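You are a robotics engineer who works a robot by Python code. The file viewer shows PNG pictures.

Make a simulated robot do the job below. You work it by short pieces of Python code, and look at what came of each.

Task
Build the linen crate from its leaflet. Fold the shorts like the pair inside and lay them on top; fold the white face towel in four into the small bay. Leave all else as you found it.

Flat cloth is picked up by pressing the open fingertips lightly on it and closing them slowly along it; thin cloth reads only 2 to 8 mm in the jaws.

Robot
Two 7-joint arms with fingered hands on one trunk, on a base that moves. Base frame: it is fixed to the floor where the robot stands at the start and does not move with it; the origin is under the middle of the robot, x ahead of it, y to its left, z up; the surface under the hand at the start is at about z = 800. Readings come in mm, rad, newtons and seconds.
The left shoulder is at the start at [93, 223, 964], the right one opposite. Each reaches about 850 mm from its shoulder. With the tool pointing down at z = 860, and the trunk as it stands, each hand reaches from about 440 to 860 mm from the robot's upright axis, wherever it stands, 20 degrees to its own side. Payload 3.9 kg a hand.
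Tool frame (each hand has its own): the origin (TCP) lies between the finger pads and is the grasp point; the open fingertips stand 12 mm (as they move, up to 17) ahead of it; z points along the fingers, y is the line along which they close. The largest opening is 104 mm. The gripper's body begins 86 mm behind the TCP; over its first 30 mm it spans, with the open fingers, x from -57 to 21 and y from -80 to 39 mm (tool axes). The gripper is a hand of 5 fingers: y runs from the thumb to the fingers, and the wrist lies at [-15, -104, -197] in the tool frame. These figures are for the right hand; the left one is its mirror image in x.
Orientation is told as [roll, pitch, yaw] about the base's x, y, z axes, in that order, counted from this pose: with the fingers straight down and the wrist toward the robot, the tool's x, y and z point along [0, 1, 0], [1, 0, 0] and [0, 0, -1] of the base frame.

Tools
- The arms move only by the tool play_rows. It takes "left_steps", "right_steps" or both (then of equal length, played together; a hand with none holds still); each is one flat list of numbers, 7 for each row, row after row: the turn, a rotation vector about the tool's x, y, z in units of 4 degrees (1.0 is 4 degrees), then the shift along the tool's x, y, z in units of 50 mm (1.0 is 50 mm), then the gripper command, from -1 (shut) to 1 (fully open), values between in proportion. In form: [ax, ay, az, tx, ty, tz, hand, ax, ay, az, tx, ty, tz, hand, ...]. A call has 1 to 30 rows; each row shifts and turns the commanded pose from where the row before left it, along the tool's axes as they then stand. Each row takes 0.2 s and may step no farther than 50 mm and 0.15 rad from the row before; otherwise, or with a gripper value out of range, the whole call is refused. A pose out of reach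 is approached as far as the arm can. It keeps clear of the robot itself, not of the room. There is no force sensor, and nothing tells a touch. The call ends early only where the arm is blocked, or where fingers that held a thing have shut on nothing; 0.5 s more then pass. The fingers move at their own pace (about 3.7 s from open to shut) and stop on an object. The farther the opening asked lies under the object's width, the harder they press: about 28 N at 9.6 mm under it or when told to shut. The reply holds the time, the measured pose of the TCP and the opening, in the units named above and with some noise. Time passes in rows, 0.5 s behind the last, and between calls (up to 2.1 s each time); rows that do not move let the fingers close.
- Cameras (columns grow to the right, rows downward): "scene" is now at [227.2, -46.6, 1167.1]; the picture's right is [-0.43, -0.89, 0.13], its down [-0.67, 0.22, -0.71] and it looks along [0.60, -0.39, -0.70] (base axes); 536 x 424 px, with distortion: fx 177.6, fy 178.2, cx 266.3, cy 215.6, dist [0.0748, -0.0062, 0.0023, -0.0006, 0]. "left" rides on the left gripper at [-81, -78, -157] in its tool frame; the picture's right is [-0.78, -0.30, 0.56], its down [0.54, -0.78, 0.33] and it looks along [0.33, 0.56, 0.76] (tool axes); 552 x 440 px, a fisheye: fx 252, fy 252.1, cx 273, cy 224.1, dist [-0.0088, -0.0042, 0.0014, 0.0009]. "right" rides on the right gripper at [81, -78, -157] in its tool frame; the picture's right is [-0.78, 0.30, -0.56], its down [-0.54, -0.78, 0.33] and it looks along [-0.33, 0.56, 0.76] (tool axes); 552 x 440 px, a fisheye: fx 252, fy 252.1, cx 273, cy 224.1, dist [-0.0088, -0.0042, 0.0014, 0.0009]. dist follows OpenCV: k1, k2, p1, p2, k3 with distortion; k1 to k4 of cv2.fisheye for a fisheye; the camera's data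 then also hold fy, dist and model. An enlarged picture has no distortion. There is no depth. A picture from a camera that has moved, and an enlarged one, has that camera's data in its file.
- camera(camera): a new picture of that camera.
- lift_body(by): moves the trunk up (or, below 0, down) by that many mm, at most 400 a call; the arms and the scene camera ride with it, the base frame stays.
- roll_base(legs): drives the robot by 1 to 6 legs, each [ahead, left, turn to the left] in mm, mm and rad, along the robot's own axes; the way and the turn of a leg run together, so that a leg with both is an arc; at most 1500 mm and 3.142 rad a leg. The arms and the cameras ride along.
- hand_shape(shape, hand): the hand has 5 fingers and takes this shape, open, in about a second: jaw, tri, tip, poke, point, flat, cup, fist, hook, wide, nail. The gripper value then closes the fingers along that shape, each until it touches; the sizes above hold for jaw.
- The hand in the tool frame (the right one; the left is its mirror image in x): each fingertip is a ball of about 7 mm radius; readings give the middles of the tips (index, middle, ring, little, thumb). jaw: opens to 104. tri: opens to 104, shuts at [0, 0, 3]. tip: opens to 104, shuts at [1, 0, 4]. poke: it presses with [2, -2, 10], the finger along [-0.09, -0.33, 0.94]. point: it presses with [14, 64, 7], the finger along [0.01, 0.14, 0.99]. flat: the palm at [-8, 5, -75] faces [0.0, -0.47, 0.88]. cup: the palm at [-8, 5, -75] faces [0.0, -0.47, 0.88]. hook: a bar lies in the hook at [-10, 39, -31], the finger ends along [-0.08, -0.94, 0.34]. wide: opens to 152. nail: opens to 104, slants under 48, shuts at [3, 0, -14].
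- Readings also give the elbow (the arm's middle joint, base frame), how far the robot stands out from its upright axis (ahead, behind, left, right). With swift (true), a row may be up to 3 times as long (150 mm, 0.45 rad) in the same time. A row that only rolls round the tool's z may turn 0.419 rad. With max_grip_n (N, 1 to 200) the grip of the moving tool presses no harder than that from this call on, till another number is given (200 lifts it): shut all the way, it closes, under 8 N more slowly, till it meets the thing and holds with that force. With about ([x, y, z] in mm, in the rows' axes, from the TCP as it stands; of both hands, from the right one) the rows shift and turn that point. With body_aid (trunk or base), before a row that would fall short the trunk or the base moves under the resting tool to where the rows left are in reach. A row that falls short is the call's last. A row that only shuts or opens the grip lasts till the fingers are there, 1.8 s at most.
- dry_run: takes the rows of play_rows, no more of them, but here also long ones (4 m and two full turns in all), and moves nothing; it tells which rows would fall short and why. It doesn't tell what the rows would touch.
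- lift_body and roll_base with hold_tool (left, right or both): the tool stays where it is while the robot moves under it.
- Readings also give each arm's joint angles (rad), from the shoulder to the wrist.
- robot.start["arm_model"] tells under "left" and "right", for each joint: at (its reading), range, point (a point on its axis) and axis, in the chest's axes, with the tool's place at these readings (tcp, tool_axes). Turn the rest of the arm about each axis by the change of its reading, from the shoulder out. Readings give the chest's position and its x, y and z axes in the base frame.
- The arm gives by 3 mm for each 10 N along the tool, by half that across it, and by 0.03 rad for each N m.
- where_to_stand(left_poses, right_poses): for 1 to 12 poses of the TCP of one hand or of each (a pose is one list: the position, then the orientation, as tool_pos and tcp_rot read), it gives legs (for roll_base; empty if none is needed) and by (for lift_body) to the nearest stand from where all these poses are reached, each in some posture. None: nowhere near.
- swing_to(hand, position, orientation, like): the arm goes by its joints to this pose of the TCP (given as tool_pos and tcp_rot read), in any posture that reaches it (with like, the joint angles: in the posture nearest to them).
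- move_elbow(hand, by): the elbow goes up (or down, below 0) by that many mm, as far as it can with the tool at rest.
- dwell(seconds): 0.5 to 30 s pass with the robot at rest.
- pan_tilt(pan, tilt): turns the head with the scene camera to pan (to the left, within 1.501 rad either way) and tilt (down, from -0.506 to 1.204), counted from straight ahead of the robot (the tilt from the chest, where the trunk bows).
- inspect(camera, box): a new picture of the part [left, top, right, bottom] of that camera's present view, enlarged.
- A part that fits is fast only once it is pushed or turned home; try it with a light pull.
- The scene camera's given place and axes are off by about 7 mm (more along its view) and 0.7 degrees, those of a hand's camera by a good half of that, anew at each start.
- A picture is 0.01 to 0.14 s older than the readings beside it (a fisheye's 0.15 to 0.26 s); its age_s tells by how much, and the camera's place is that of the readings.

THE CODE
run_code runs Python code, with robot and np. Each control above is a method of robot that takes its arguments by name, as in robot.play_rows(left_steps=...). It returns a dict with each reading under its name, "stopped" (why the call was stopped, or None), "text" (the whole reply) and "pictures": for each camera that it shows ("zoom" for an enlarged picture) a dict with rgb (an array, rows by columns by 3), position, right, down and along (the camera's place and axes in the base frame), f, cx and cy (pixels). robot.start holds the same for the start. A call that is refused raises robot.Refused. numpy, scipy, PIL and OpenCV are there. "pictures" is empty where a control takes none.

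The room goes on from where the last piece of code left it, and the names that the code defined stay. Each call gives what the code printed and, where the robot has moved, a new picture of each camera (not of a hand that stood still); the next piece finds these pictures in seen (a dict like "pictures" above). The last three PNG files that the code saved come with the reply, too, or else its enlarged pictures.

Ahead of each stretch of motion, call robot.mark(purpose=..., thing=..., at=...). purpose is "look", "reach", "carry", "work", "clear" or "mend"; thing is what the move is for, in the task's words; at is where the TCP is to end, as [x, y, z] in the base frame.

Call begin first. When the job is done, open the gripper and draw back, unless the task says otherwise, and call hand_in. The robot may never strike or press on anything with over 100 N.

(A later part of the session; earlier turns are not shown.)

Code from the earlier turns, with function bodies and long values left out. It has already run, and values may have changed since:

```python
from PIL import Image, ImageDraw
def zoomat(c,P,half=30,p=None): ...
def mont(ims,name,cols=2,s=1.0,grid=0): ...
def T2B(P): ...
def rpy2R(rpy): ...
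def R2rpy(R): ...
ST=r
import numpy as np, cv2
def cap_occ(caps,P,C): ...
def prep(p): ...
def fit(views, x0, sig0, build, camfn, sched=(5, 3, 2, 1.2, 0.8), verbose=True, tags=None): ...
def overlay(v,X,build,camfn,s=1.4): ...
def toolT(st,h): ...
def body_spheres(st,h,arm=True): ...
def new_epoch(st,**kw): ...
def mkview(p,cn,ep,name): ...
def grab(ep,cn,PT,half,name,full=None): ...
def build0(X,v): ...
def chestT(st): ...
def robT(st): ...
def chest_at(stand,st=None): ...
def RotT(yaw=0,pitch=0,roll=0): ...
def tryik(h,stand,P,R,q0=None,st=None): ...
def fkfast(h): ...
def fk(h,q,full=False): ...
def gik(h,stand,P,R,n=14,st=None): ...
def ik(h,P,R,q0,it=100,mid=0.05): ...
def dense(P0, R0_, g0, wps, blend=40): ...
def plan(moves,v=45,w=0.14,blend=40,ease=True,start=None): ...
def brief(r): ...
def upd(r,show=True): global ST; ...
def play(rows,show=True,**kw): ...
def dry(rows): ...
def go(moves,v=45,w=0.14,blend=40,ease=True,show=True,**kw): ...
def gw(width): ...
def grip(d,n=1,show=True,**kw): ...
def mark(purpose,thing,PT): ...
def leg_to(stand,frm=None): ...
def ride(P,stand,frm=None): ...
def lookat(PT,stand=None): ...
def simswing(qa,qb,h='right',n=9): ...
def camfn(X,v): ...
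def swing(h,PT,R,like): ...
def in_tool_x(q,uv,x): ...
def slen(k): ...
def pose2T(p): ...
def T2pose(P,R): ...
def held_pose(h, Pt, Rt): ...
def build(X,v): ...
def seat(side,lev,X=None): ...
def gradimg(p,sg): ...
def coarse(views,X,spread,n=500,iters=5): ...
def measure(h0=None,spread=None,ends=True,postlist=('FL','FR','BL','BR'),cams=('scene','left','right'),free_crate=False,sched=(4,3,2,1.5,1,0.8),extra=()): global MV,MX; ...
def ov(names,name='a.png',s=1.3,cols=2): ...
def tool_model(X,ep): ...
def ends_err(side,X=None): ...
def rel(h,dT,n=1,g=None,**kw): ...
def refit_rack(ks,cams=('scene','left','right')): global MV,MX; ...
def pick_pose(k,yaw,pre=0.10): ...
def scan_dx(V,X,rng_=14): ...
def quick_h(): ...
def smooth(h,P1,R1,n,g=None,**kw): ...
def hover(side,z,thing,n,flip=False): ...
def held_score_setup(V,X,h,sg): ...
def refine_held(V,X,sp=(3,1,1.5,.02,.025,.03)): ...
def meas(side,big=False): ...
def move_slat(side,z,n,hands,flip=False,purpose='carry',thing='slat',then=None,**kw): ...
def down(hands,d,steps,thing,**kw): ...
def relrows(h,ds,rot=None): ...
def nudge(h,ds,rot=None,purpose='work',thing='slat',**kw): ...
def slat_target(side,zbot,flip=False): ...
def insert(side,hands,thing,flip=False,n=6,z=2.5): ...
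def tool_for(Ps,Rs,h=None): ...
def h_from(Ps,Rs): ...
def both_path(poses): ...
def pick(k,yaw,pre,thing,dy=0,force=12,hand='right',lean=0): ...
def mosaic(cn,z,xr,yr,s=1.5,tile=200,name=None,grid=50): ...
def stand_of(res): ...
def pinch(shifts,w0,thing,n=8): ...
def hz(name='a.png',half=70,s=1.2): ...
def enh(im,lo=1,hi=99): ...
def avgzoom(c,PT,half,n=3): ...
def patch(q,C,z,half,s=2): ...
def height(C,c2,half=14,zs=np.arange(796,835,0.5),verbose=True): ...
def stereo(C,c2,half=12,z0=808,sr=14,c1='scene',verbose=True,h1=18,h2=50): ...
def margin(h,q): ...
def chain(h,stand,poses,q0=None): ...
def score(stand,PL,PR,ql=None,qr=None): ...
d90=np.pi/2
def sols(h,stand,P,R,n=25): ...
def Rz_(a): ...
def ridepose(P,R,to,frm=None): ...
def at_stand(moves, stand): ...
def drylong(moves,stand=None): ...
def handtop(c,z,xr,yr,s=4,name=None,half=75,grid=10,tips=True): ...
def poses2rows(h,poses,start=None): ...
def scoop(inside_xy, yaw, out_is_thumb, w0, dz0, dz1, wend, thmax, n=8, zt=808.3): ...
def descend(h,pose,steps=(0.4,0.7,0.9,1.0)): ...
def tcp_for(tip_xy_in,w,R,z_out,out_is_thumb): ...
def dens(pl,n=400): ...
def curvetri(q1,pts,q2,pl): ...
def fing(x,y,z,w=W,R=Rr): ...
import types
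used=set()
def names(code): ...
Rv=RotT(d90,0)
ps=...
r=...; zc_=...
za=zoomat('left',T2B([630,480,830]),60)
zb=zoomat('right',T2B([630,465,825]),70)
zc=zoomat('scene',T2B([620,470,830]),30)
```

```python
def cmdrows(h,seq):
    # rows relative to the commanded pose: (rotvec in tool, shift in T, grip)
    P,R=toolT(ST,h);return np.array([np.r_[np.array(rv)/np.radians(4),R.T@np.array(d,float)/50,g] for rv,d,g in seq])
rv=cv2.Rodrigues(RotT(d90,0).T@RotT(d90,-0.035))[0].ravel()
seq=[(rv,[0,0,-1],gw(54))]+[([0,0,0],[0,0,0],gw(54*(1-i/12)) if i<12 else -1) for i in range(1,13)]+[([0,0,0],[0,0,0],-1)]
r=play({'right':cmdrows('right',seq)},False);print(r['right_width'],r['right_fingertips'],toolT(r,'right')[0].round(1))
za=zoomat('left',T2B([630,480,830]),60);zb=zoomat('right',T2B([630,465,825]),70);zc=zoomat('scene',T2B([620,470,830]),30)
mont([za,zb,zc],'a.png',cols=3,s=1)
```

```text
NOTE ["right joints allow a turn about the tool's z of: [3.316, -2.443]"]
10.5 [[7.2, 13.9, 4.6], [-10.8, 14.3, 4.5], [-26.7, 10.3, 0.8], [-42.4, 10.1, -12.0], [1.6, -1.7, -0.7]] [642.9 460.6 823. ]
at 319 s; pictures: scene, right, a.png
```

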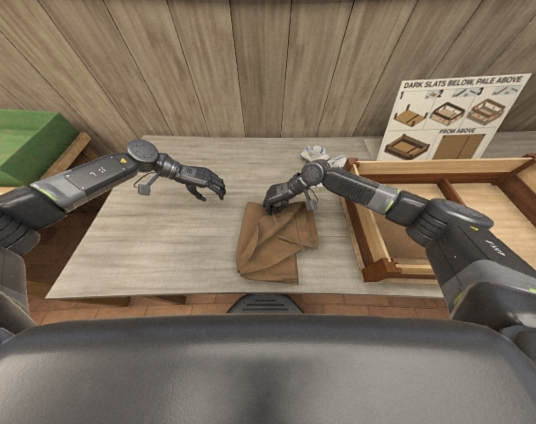

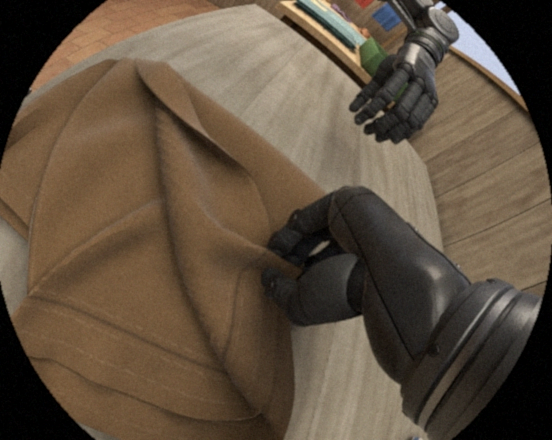

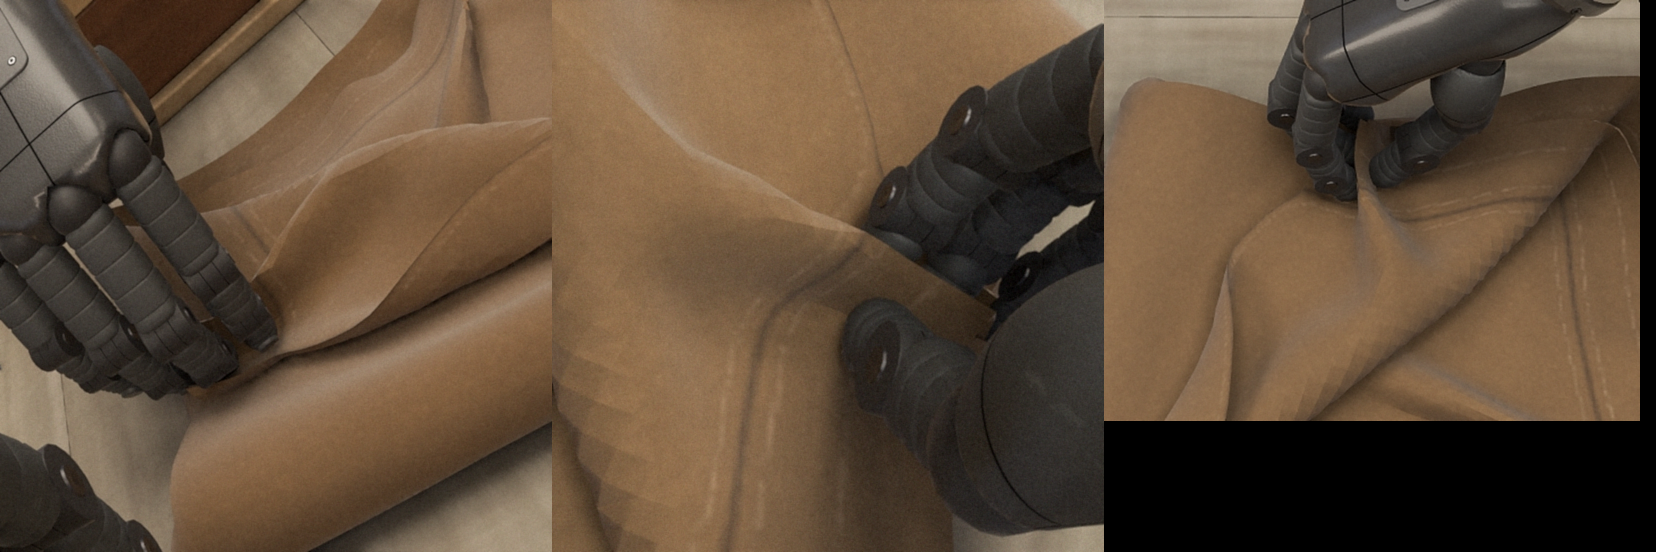

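```python
mark('mend','shorts',[636,456,865])
r=go({'right':[([636,456,865],RotT(d90-0.05,0),-1)]},v=12)
za=zoomat('left',T2B([630,480,840]),70);zb=zoomat('right',T2B([630,465,845]),90);zc=zoomat('scene',T2B([620,470,840]),36)
mont([za,zb,zc],'a.png',cols=3,s=1)
```

```text
NOTE ["right joints allow a turn about the tool's z of: [2.094, -2.618]"]
t=320.1 stop=None rob=[203.971, 495.233, -0.001]
 l P=[665.7, 690.6, 880.3] rpy=[-0.0, -0.246, -1.568] w=54.6 q=[1.09, 0.91, -1.3, 1.44, -0.97, 1.06, 1.77] el=[410.0, 968.0, 1104.0]
 r P=[635.3, 455.5, 863.0] rpy=[-0.0, -0.004, 1.528] w=8.2 q=[1.06, 0.6, -1.29, 1.66, 1.51, -1.03, -0.64] el=[464.0, 105.0, 1068.0]
at 320 s; pictures: scene, right, a.png
```

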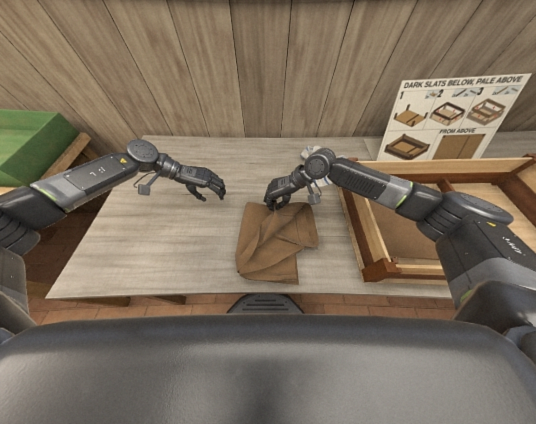

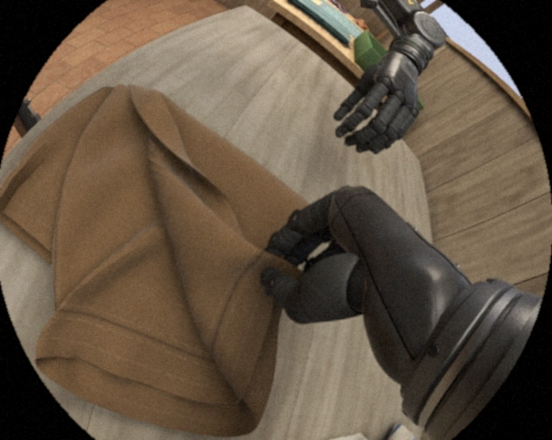

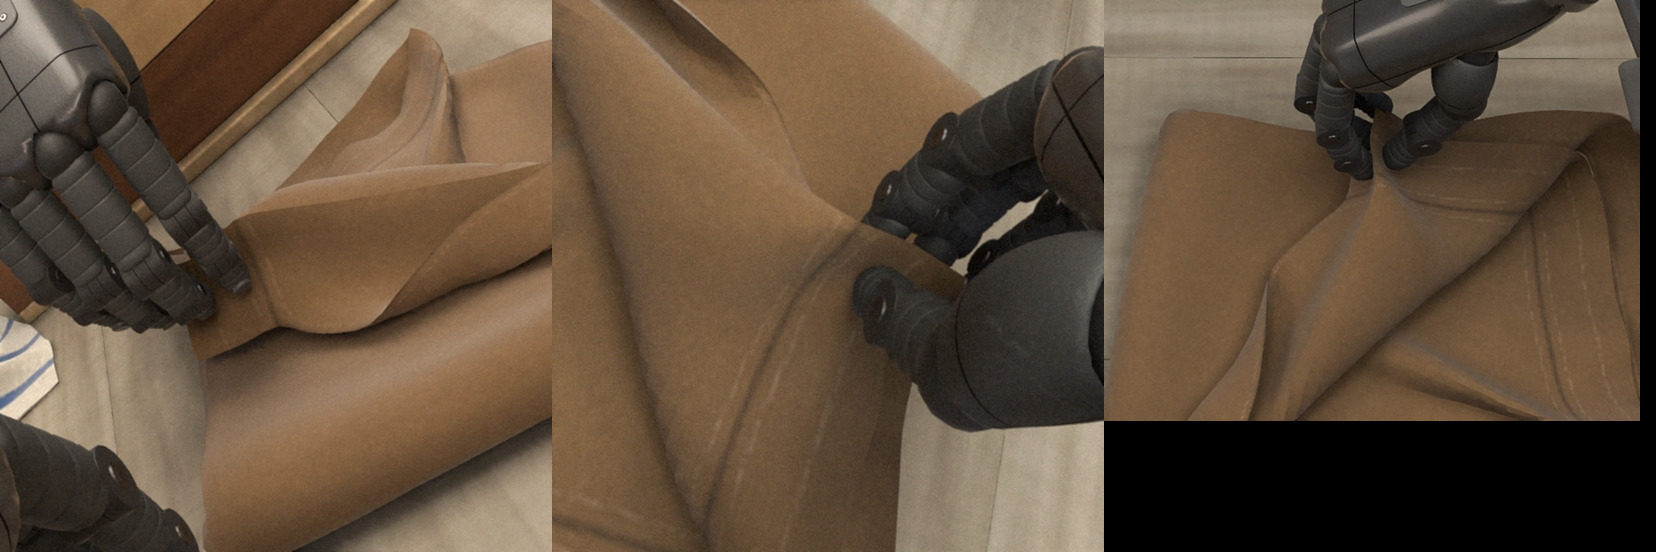

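```python
mv={'right':[([610,420,885],RotT(1.0,-0.05),-1),([570,378,865],RotT(0.5,-0.2),-1),([546,358,838],RotT(0.2,-0.3),-1)]}
rows,_=plan(mv,v=16,w=0.13,blend=25);d=dry(rows)
if 'every row is in reach' in d['text']:
    mark('mend','shorts',[546,358,838]);r=play(rows)
    m=mosaic('scene',815,(340,780),(260,800),1.9,230,'b.png')
    mont([zoomat('left',T2B([560,450,830]),90),zoomat('right',T2B([560,380,825]),110)],'a.png',cols=2,s=1.3)
```

```text
DRY 13 every row is in reach
right fingertips at the last pose, as now bent (base frame): [[652.0, 152.0, 839.0], [648.0, 134.0, 839.0], [640.0, 120.0, 841.0], [635.0, 105.0, 853.0], [636.0, 150.0, 839.0]]
NOTE ["right joints allow a turn about the tool's z of: [1.571, -5.236]"]
t=323.7 stop=None rob=[203.971, 495.233, -0.001]
 l P=[665.1, 690.2, 880.6] rpy=[0.002, -0.246, -1.568] w=54.6 q=[1.09, 0.91, -1.3, 1.44, -0.97, 1.06, 1.77] el=[410.0, 968.0, 1105.0]
 r P=[545.7, 358.8, 839.3] rpy=[-0.005, -0.295, 0.202] w=8.0 q=[0.33, 0.91, -1.13, 2.38, -0.23, -1.2, 1.22] el=[292.0, 28.0, 1002.0]
at 324 s; pictures: scene, right, b.png, a.png
```

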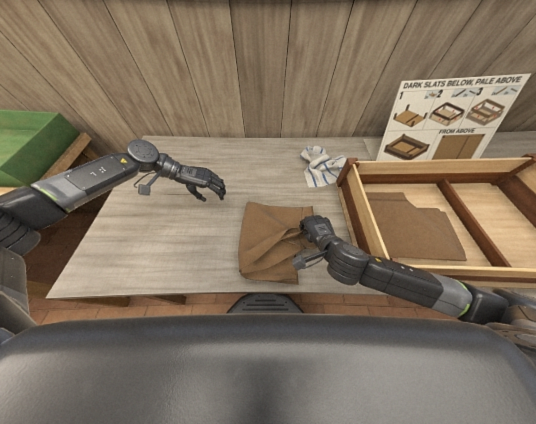

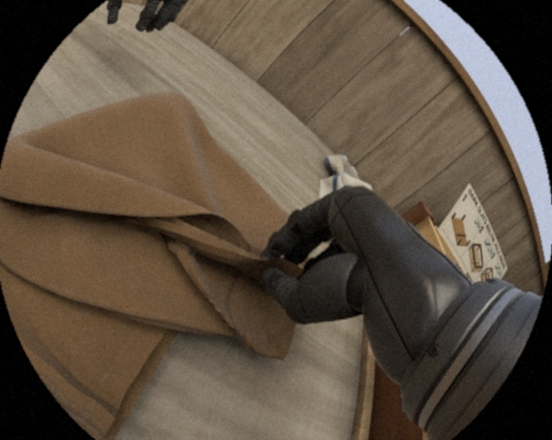

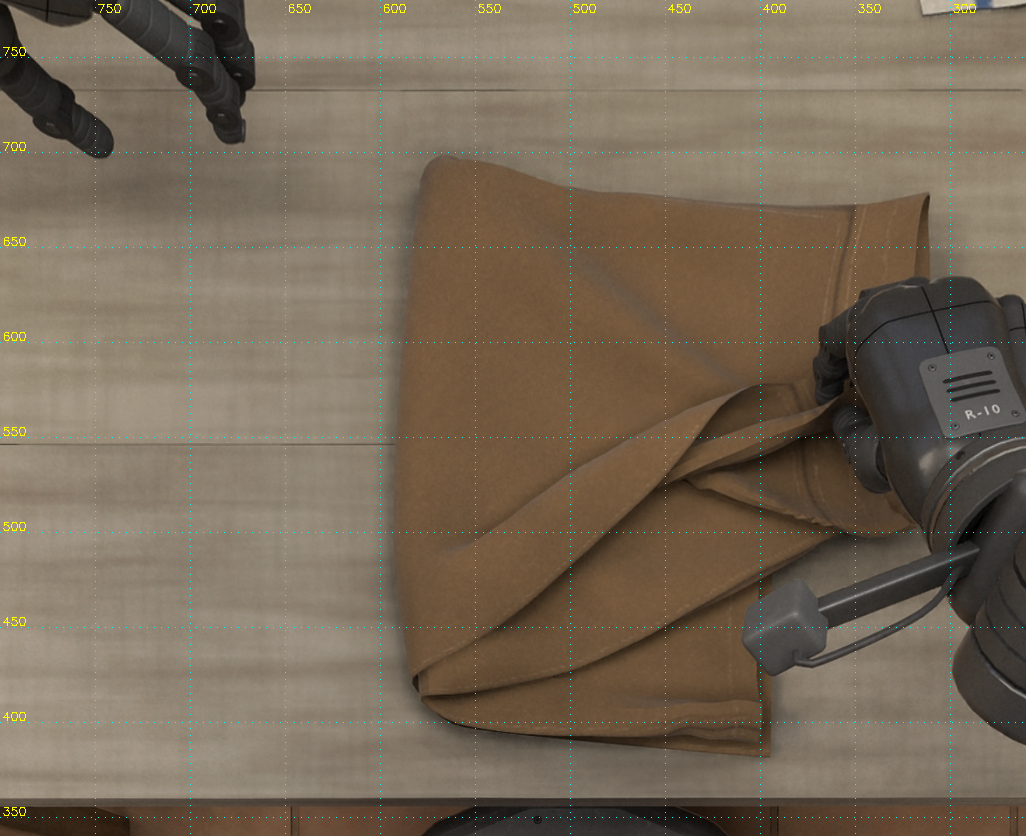

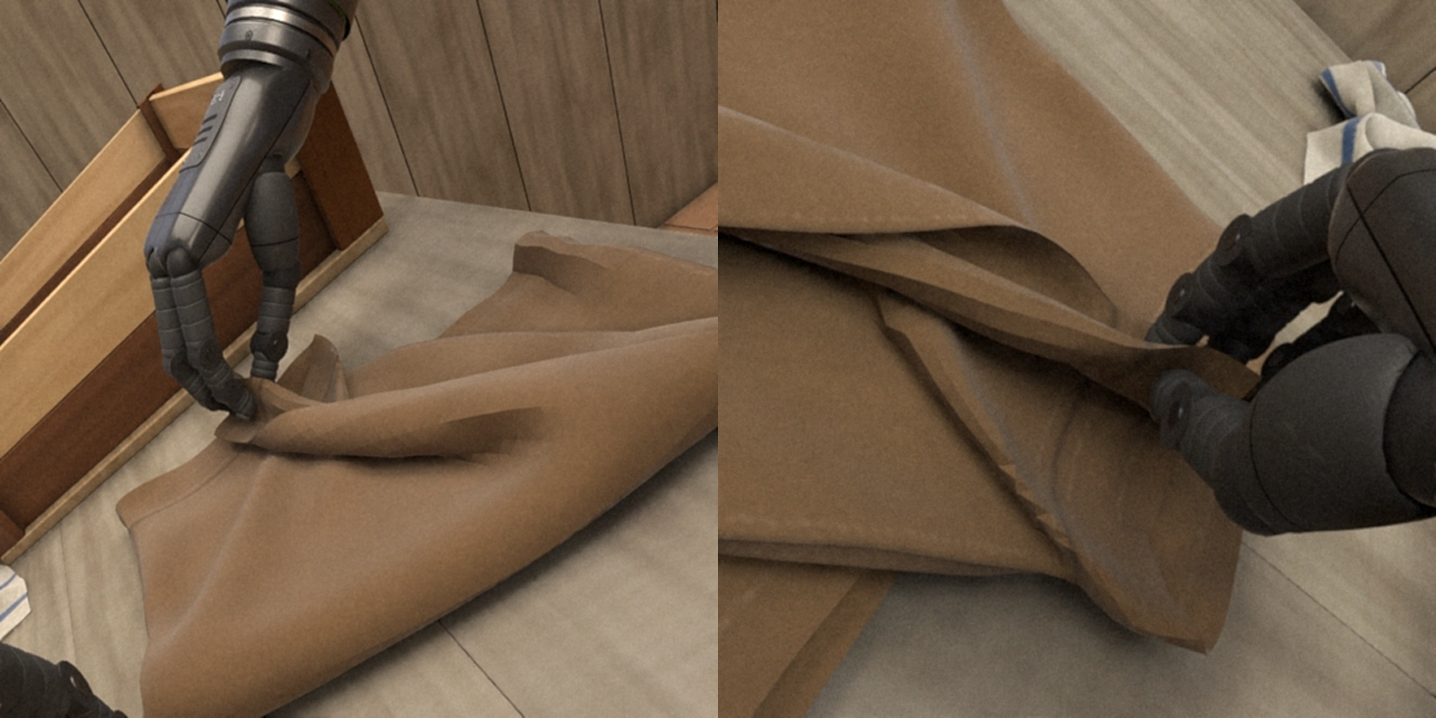

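```python
Rb=RotT(d90+0.25,-0.065)
P,R=toolT(ST,'right')
rows1=poses2rows('right',[(P+[0,0,0],R,gw(14)),(P+[0,0,1],R,gw(20)),(P+[0,0,5],R,gw(26))])
rows2,_=plan({'right':[([552,364,880],RotT(0.6,-0.2),gw(95)),([585,400,875],RotT(1.5,-0.08),gw(95)),([597,408,845],Rb,gw(95))]},v=22,w=0.14,blend=25,start={'right':(P+[0,0,5],R)})
rows2['right'][:,6]=gw(95)
rows={'right':np.vstack([rows1,rows2['right']])};d=dry(rows)
mark('mend','shorts',[597,408,845]);r=play(rows)
m=mosaic('scene',815,(340,780),(260,800),1.9,230,'b.png')
mont([zoomat('left',T2B([560,450,830]),90),zoomat('right',T2B([550,400,825]),130)],'a.png',cols=2,s=1.3)
```

```text
DRY 17 every row is in reach
right fingertips at the last pose, as now bent (base frame): [[696.0, 191.0, 842.0], [714.0, 189.0, 842.0], [729.0, 181.0, 845.0], [744.0, 179.0, 858.0], [701.0, 176.0, 846.0]]
NOTE ["right joints allow a turn about the tool's z of: [3.316, -2.443]"]
t=328.6 stop=None rob=[203.971, 495.233, -0.001]
 l P=[665.6, 690.3, 880.4] rpy=[-0.0, -0.246, -1.568] w=54.6 q=[1.09, 0.91, -1.3, 1.44, -0.97, 1.06, 1.77] el=[410.0, 968.0, 1104.0]
 r P=[597.7, 408.0, 844.6] rpy=[-0.002, -0.068, 1.82] w=94.1 q=[1.08, 0.74, -1.4, 1.67, 1.82, -1.04, -1.11] el=[445.0, 70.0, 1083.0]
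at 329 s; pictures: scene, right, b.png, a.png
```

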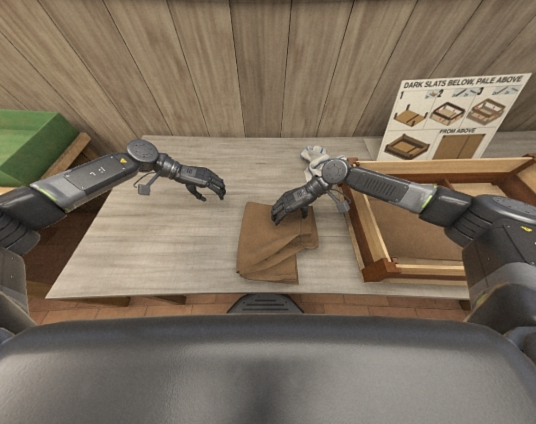

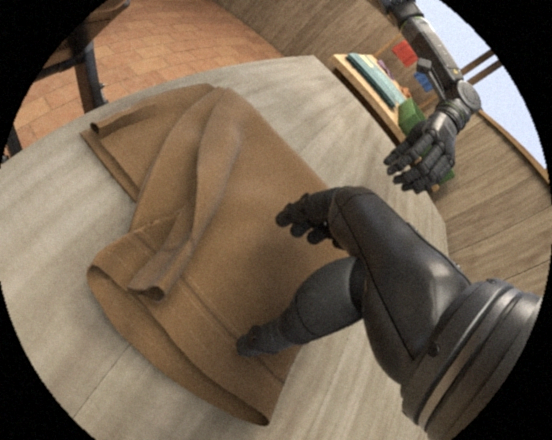

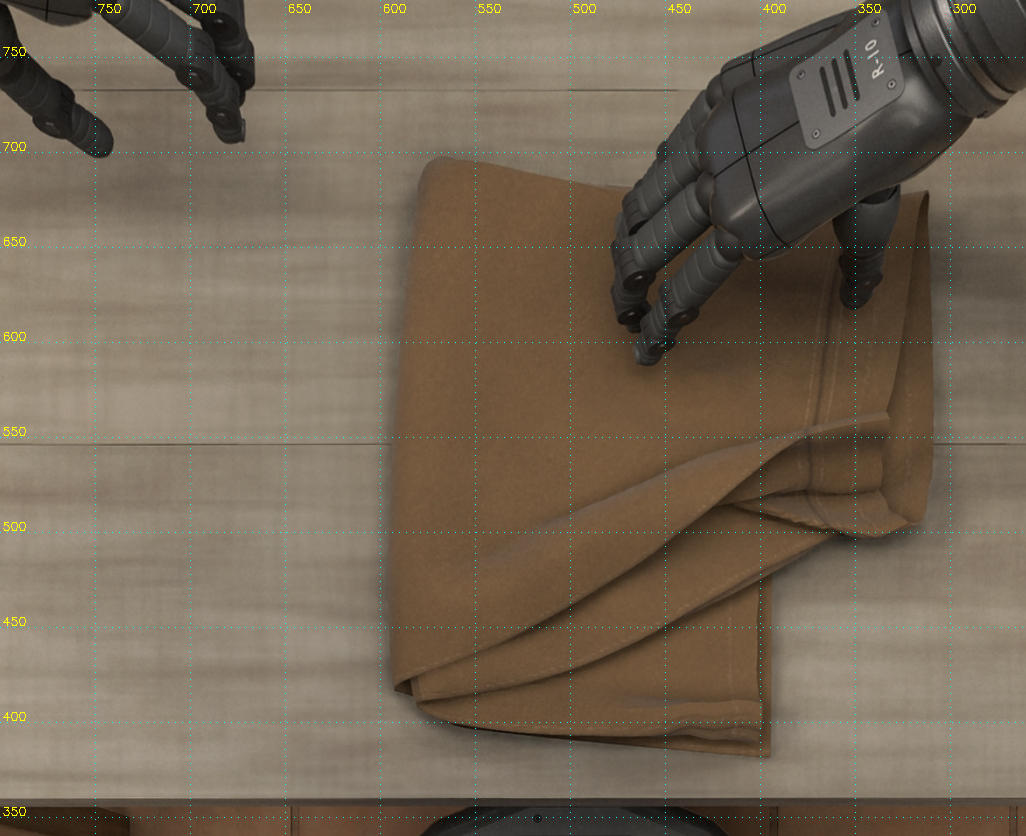

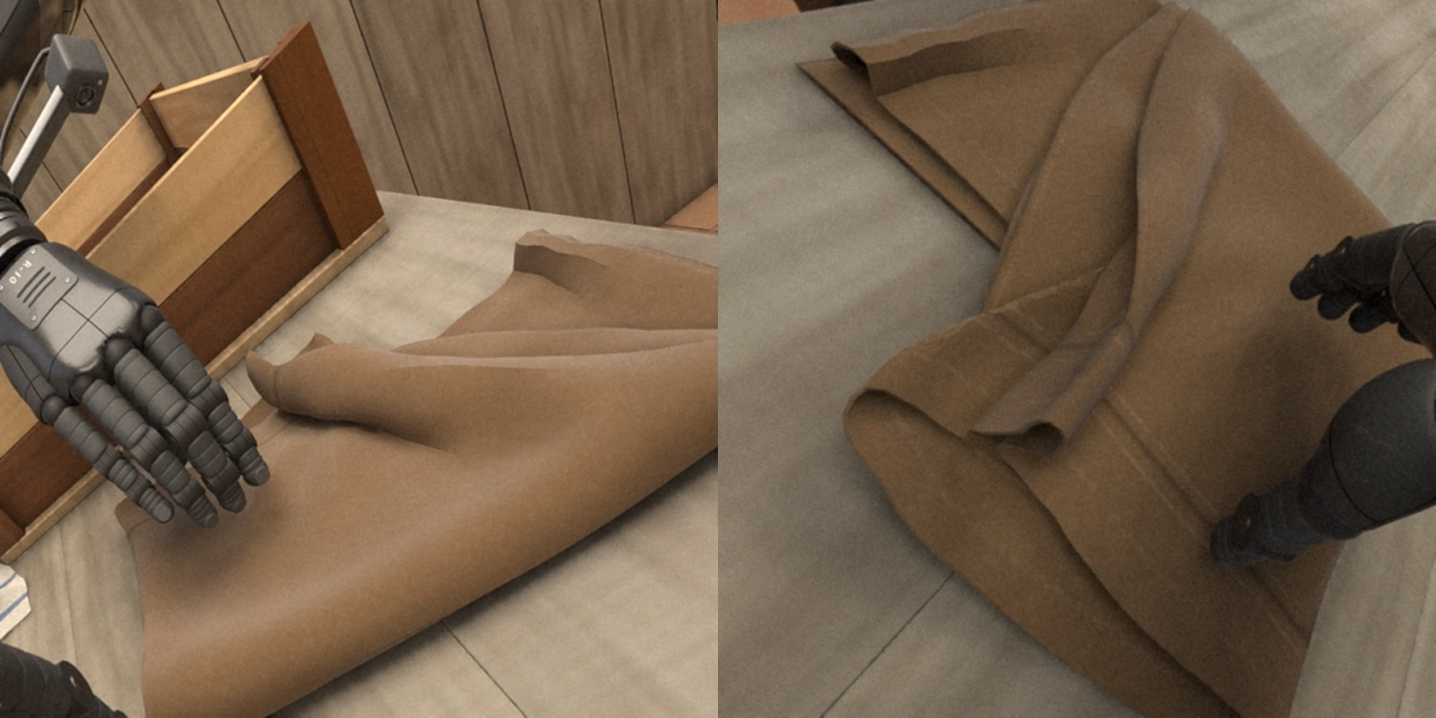

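```python
g=gw(95)
rows,_=plan({'right':[([587,407,825],Rb,g),([458,403,825],Rb,g),([446,404,855],Rb,g)]},v=15,blend=8);d=dry(rows)
mark('mend','shorts',[446,404,855]);r=play(rows)
m=mosaic('scene',815,(340,780),(260,800),1.9,230,'b.png')
mont([zoomat('left',T2B([540,450,820]),90),zoomat('right',T2B([520,420,815]),150)],'a.png',cols=2,s=1.3)
```

```text
DRY 15 every row is in reach
right fingertips at the last pose, as now bent (base frame): [[557.0, 279.0, 854.0], [574.0, 277.0, 854.0], [591.0, 276.0, 858.0], [606.0, 273.0, 875.0], [552.0, 170.0, 849.0]]
NOTE ["right joints allow a turn about the tool's z of: [0.873, -4.014]"]
t=331.9 stop=None rob=[203.971, 495.233, -0.001]
 l P=[665.4, 690.0, 880.4] rpy=[0.002, -0.246, -1.568] w=54.6 q=[1.09, 0.91, -1.3, 1.44, -0.97, 1.06, 1.77] el=[411.0, 968.0, 1104.0]
 r P=[446.0, 403.7, 854.2] rpy=[-0.002, -0.066, 1.818] w=93.9 q=[1.0, 0.99, -1.51, 2.23, 1.51, -0.85, -0.75] el=[384.0, 13.0, 1095.0]
at 332 s; pictures: scene, right, b.png, a.png
```

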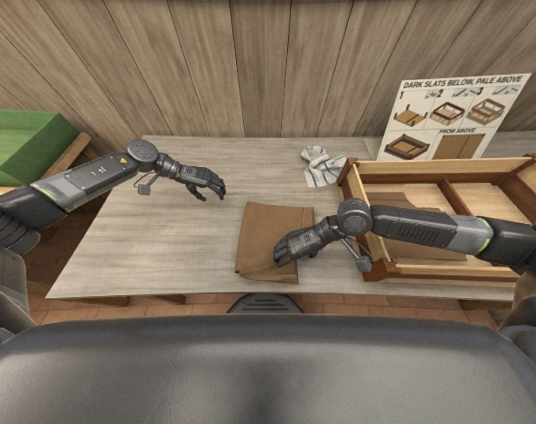

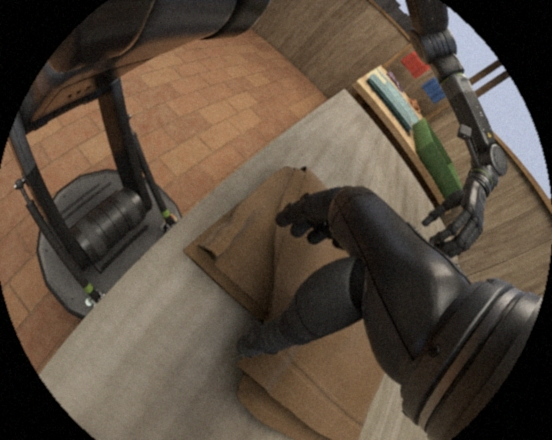

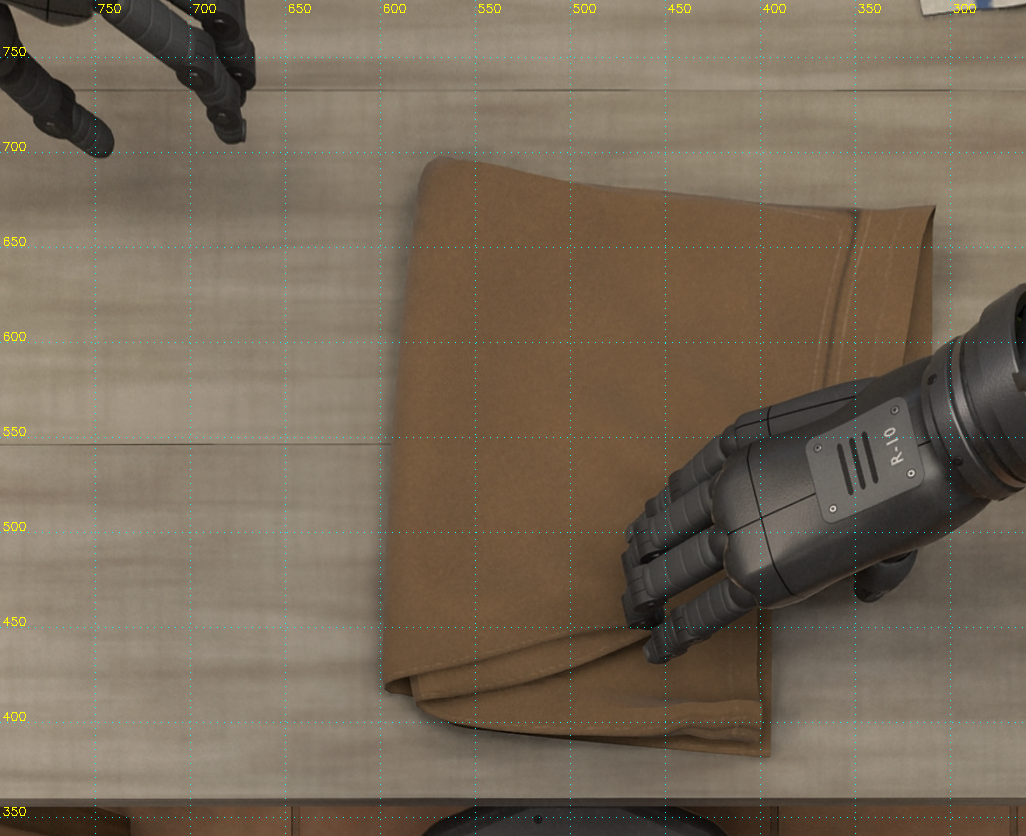

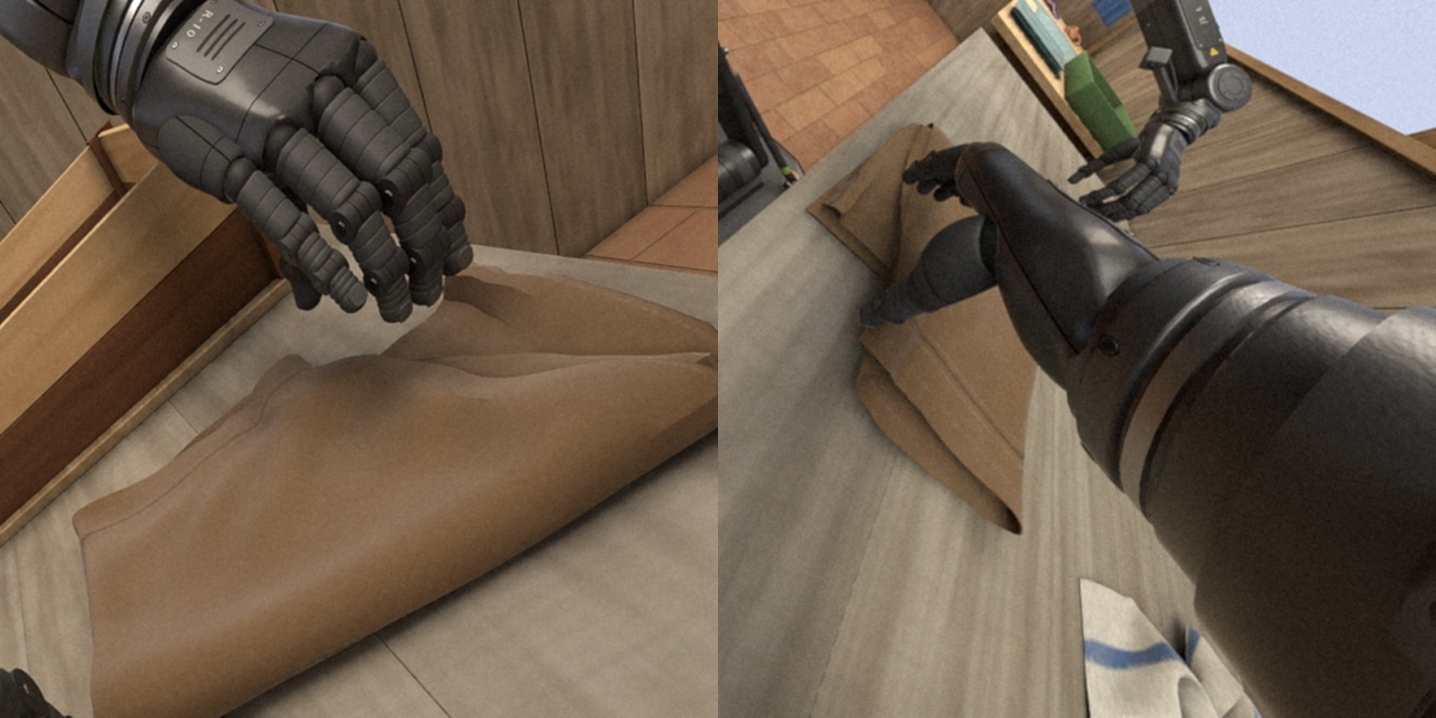

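```python
yl,yr_=-d90-0.067,-0.95
PL=[([655,555,820],RotT(yl,-0.135)),([655,535,820],RotT(yl,-0.35)),([650,470,1000],RotT(yl,-0.35)),([650,470,1120],RotT(yl,-0.4))]
PR=[([452,575,820],RotT(yr_,-0.135)),([460,560,820],RotT(yr_,-0.35)),([455,490,1000],RotT(yr_,-0.35)),([455,490,1120],RotT(yr_,-0.4))]
for st in [(100,850,-0.7),(70,820,-0.7),(60,780,-0.6),(100,800,-0.75),(80,850,-0.8),(120,820,-0.85)]:
    bad,m_,e,a,b=score(np.array(st,float),PL,PR,None,[0.4,0.2,-1.2,1.84,-0.67,-1.46,1.3]);print(st,round(bad,1),round(m_,2),round(e,2),a[0][0].round(2),b[0][0].round(2),b[3][0].round(2))
print('crate')
PL=[([600,99,1235],RotT(0,-0.7)),([738,99,1235],RotT(0,-0.7)),([738,99,1095],RotT(0,-0.5)),([600,99,950],RotT(0,-0.25)),([494,99,845],RotT(0,0.05))]
PR=[([600,-100,1235],RotT(0.68,-0.7)),([738,-100,1235],RotT(0.68,-0.7)),([738,-100,1095],RotT(0.68,-0.5)),([600,-100,950],RotT(0.68,-0.25)),([494,-100,845],RotT(0.68,0.05))]
for st in [(60,0,0),(100,0,0),(130,0,0),(100,-40,0),(40,-30,0)]:
    bad,m_,e,a,b=score(np.array(st,float),PL,PR,[1.3,1.0,-2.1,2.3,-0.4,-1.3,1.9],[1.3,1.0,-2.1,2.3,-0.4,-1.3,1.9]);print(st,round(bad,1),round(m_,2),round(e,2),a[0][0].round(2),a[4][0].round(2),b[0][0].round(2),b[4][0].round(2))
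```

```text
(100, 850, -0.7) 0.0 0.07 0.96 [ 1.22  0.51 -1.55  1.   -1.23  0.6   2.38] [ 0.42  0.   -0.91  1.72 -0.39 -1.62  1.08] [ 0.81 -0.22 -0.52  1.98 -0.54 -1.94  0.44]
(70, 820, -0.7) 0.0 0.05 0.9 [ 1.19  0.56 -1.47  0.95 -1.17  0.67  2.24] [ 0.5  -0.08 -0.99  1.59 -0.37 -1.64  1.17] [ 0.87 -0.24 -0.63  1.87 -0.52 -1.96  0.58]
(60, 780, -0.6) 0.0 0.03 0.81 [ 1.18  0.48 -1.42  0.87 -1.16  0.75  2.13] [ 0.43 -0.13 -0.94  1.6  -0.49 -1.69  1.18] [ 0.8  -0.33 -0.59  1.91 -0.72 -1.97  0.5 ]
(100, 800, -0.75) 0.3 0.02 1.21 [ 1.21  0.75 -1.58  1.25 -1.26  0.53  2.45] [ 0.39 -0.11 -1.    1.67 -0.47 -1.66  1.11] [ 0.8  -0.32 -0.66  1.96 -0.61 -1.99  0.5 ]
(80, 850, -0.8) 0.0 0.06 1.0 [ 1.21  0.65 -1.54  1.04 -1.19  0.58  2.36] [ 0.57 -0.05 -1.05  1.56 -0.27 -1.59  1.16] [ 1.03 -0.09 -0.78  1.83 -0.19 -1.95  0.8 ]
(120, 820, -0.85) 1.4 0.02 1.35 [ 1.19  0.86 -1.6   1.39 -1.43  0.46  2.67] [ 0.41 -0.08 -1.04  1.7  -0.41 -1.62  1.08] [ 0.84 -0.27 -0.71  1.97 -0.46 -1.99  0.55]
crate
(60, 0, 0) 0.0 0.45 1.29 [ 1.87  0.64 -1.49  2.06  0.55 -1.48  1.44] [ 1.03  0.62 -1.43  1.98  0.49 -1.44  1.37] [ 1.89  0.98 -1.57  1.93  1.17 -0.49  0.66] [ 0.97  0.77 -1.31  1.93  0.82 -1.01  0.51]
(100, 0, 0) 0.0 0.32 1.5 [ 1.94  0.66 -1.53  2.2   0.6  -1.56  1.52] [ 1.01  0.65 -1.48  2.12  0.45 -1.5   1.46] [ 1.87  1.05 -1.51  2.08  1.09 -0.56  0.76] [ 0.93  0.83 -1.33  2.08  0.74 -1.04  0.61]
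(130, 0, 0) 0.0 0.22 1.64 [ 2.01  0.67 -1.56  2.29  0.66 -1.61  1.59] [ 1.    0.67 -1.52  2.21  0.41 -1.56  1.52] [ 1.87  1.1  -1.48  2.19  1.06 -0.61  0.82] [ 0.89  0.86 -1.34  2.17  0.67 -1.07  0.68]
(100, -40, 0) 0.0 0.27 1.5 [ 1.91  0.8  -1.48  2.24  0.6  -1.5   1.44] [ 0.96  0.78 -1.42  2.16  0.45 -1.44  1.39] [ 1.86  0.94 -1.5   2.08  0.95 -0.63  0.92] [ 0.95  0.71 -1.36  2.05  0.69 -1.11  0.69]
(40, -30, 0) 0.0 0.49 1.16 [ 1.83  0.72 -1.46  2.03  0.54 -1.38  1.36] [ 1.01  0.69 -1.37  1.95  0.52 -1.37  1.28] [ 1.89  0.87 -1.59  1.85  1.09 -0.49  0.74] [ 1.    0.67 -1.32  1.84  0.82 -1.03  0.52]
at 332 s; pictures: none, as the robot has not moved
```

```python
Rb=RotT(d90+0.25,0)
rows,_=plan({'right':[([449,368,845],Rb,gw(90)),([449,366,822.5],Rb,gw(90))]},v=18,blend=10);d=dry(rows)
mark('mend','shorts',[349,366,822]);r=play(rows,False)
C_=(90,850,-0.75);s0=robT(ST);mid=np.array([s0[0]-100,s0[1],s0[2]])
l1=np.ravel(leg_to(mid));l2=np.ravel(leg_to(C_,mid));print(l1,l2)
mark('reach','shorts',[452,575,860])
r=upd(robot.roll_base(legs=[[float(v) for v in l1],[float(v) for v in l2]]))
m=mosaic('scene',815,(340,780),(260,700),2.1,230,'b.png')
```

```text
DRY 6 every row is in reach
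right fingertips at the last pose, as now bent (base frame): [[547.0, 242.0, 819.0], [564.0, 241.0, 819.0], [581.0, 240.0, 823.0], [596.0, 238.0, 840.0], [542.0, 133.0, 821.0]]
NOTE ["right joints allow a turn about the tool's z of: [1.222, -3.84]"]
[-100.     -0.05    0.  ] [-146.5   332.62   -0.75]
t=337.1 stop=None rob=[85.258, 857.966, -0.749]
 l P=[557.8, 679.7, 880.7] rpy=[-0.003, -0.25, -2.316] w=54.6 q=[1.09, 0.91, -1.3, 1.43, -0.97, 1.07, 1.77] el=[560.0, 1055.0, 1104.0]
 r P=[178.1, 589.3, 823.1] rpy=[-0.002, 0.005, 1.072] w=89.2 q=[0.96, 1.04, -1.53, 2.19, 1.49, -0.86, -0.84] el=[-130.0, 378.0, 1098.0]
at 337 s; pictures: scene, right, left, b.png
```

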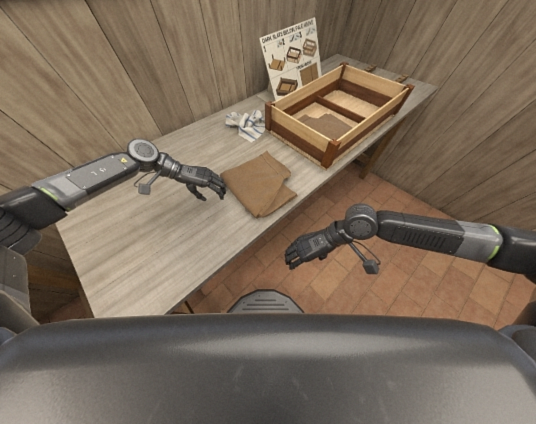

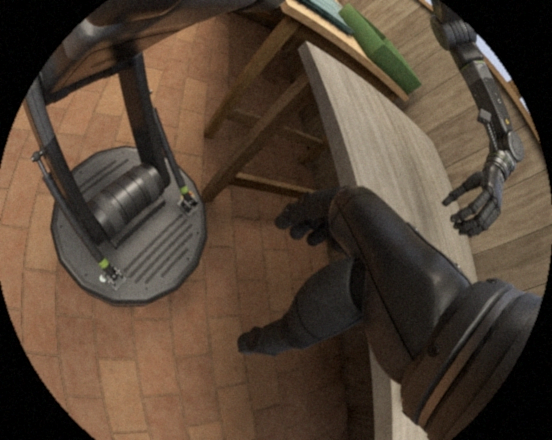

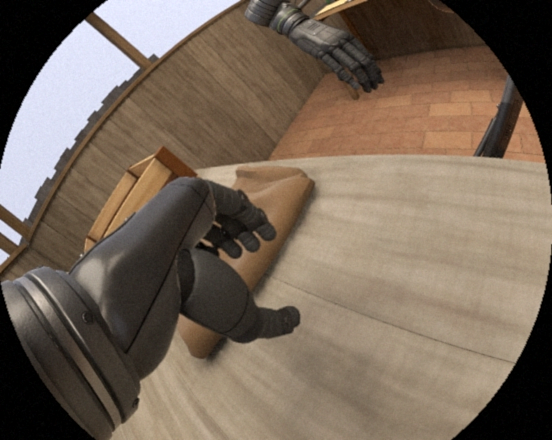

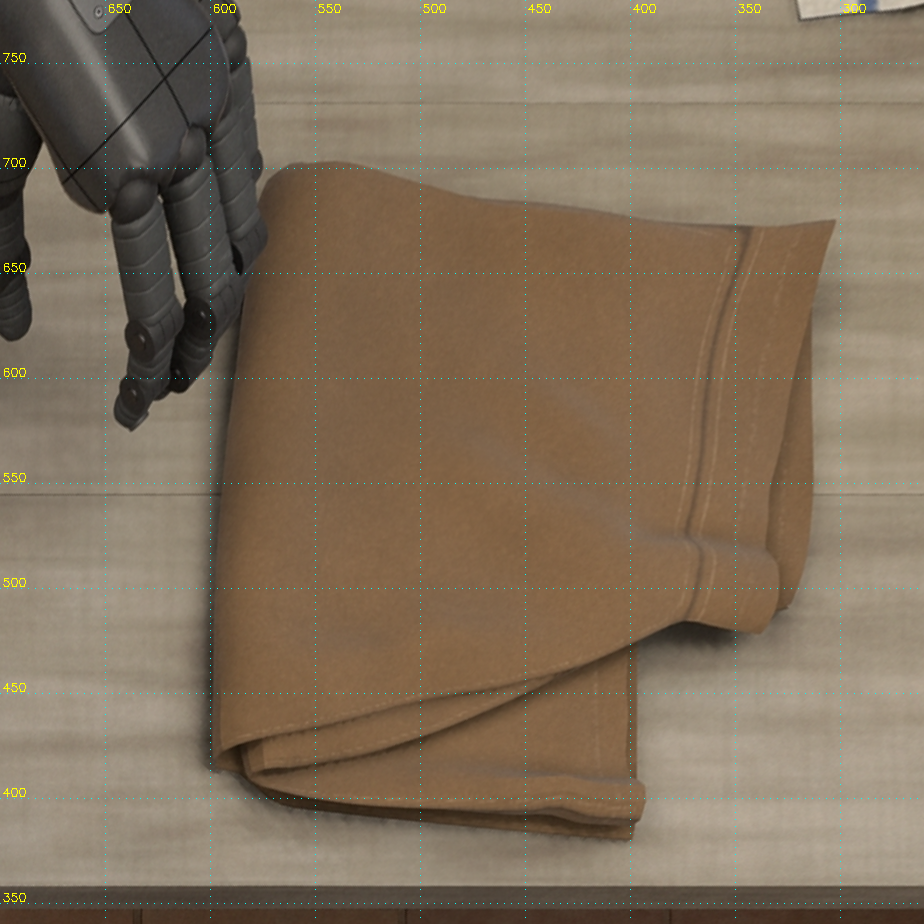

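```python
yl,yr_=-d90-0.1,-1.05
def thumb_at(x,y,z,w,R): return np.array([x,y,z],float)-R@np.array([0,-(w+15)/2,2.5])
RLp,RRp=RotT(yl,-0.14),RotT(yr_,-0.13)
hl=thumb_at(658,598,850,58,RLp);hr=thumb_at(430,615,850,64,RRp);print(hl,hr)
mv={'left':[([630,600,895],RotT(-1.9,-0.18),gw(58)),(hl,RLp,gw(58))],'right':[([290,590,900],RotT(0.1,-0.05),gw(64)),([420,585,890],RotT(-0.85,-0.1),gw(64)),(hr,RRp,gw(64))]}
rows,_=plan(mv,v=35,w=0.145,blend=40);d=dry(rows)
if 'every row is in reach' in d['text']:
    mark('reach','shorts',hr);r=play(rows)
    a=handtop('left',815,(590,730),(490,640),s=4);b=handtop('right',815,(385,525),(500,650),s=4)
    Image.fromarray(np.hstack([a,b])).save('a.png');hz('b.png',80,1.2)
```

```text
[654.43 562.38 857.57] [449.33 581.31 857.6 ]
DRY 17 every row is in reach
left fingertips at the last pose, as now bent (base frame): [[788.0, 272.0, 858.0], [804.0, 265.0, 858.0], [818.0, 256.0, 861.0], [832.0, 250.0, 874.0], [824.0, 331.0, 850.0]]
right fingertips at the last pose, as now bent (base frame): [[637.0, 339.0, 861.0], [621.0, 337.0, 861.0], [604.0, 333.0, 865.0], [588.0, 335.0, 881.0], [614.0, 441.0, 848.0]]
NOTE ["left joints allow a turn about the tool's z of: [0.698, -0.175]", "right joints allow a turn about the tool's z of: [0.349, -4.363]"]
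t=341.4 stop=None rob=[85.224, 858.06, -0.749]
 l P=[654.7, 562.1, 856.8] rpy=[-0.002, -0.143, -1.672] w=57.5 q=[1.23, 0.64, -1.46, 1.1, -1.27, 0.68, 2.4] el=[562.0, 962.0, 1109.0]
 r P=[449.9, 580.9, 857.4] rpy=[-0.002, -0.131, -1.046] w=64.9 q=[0.83, 0.05, -1.28, 1.67, 0.01, -1.83, 1.49] el=[126.0, 516.0, 982.0]
at 341 s; pictures: scene, right, left, a.png, b.png
```

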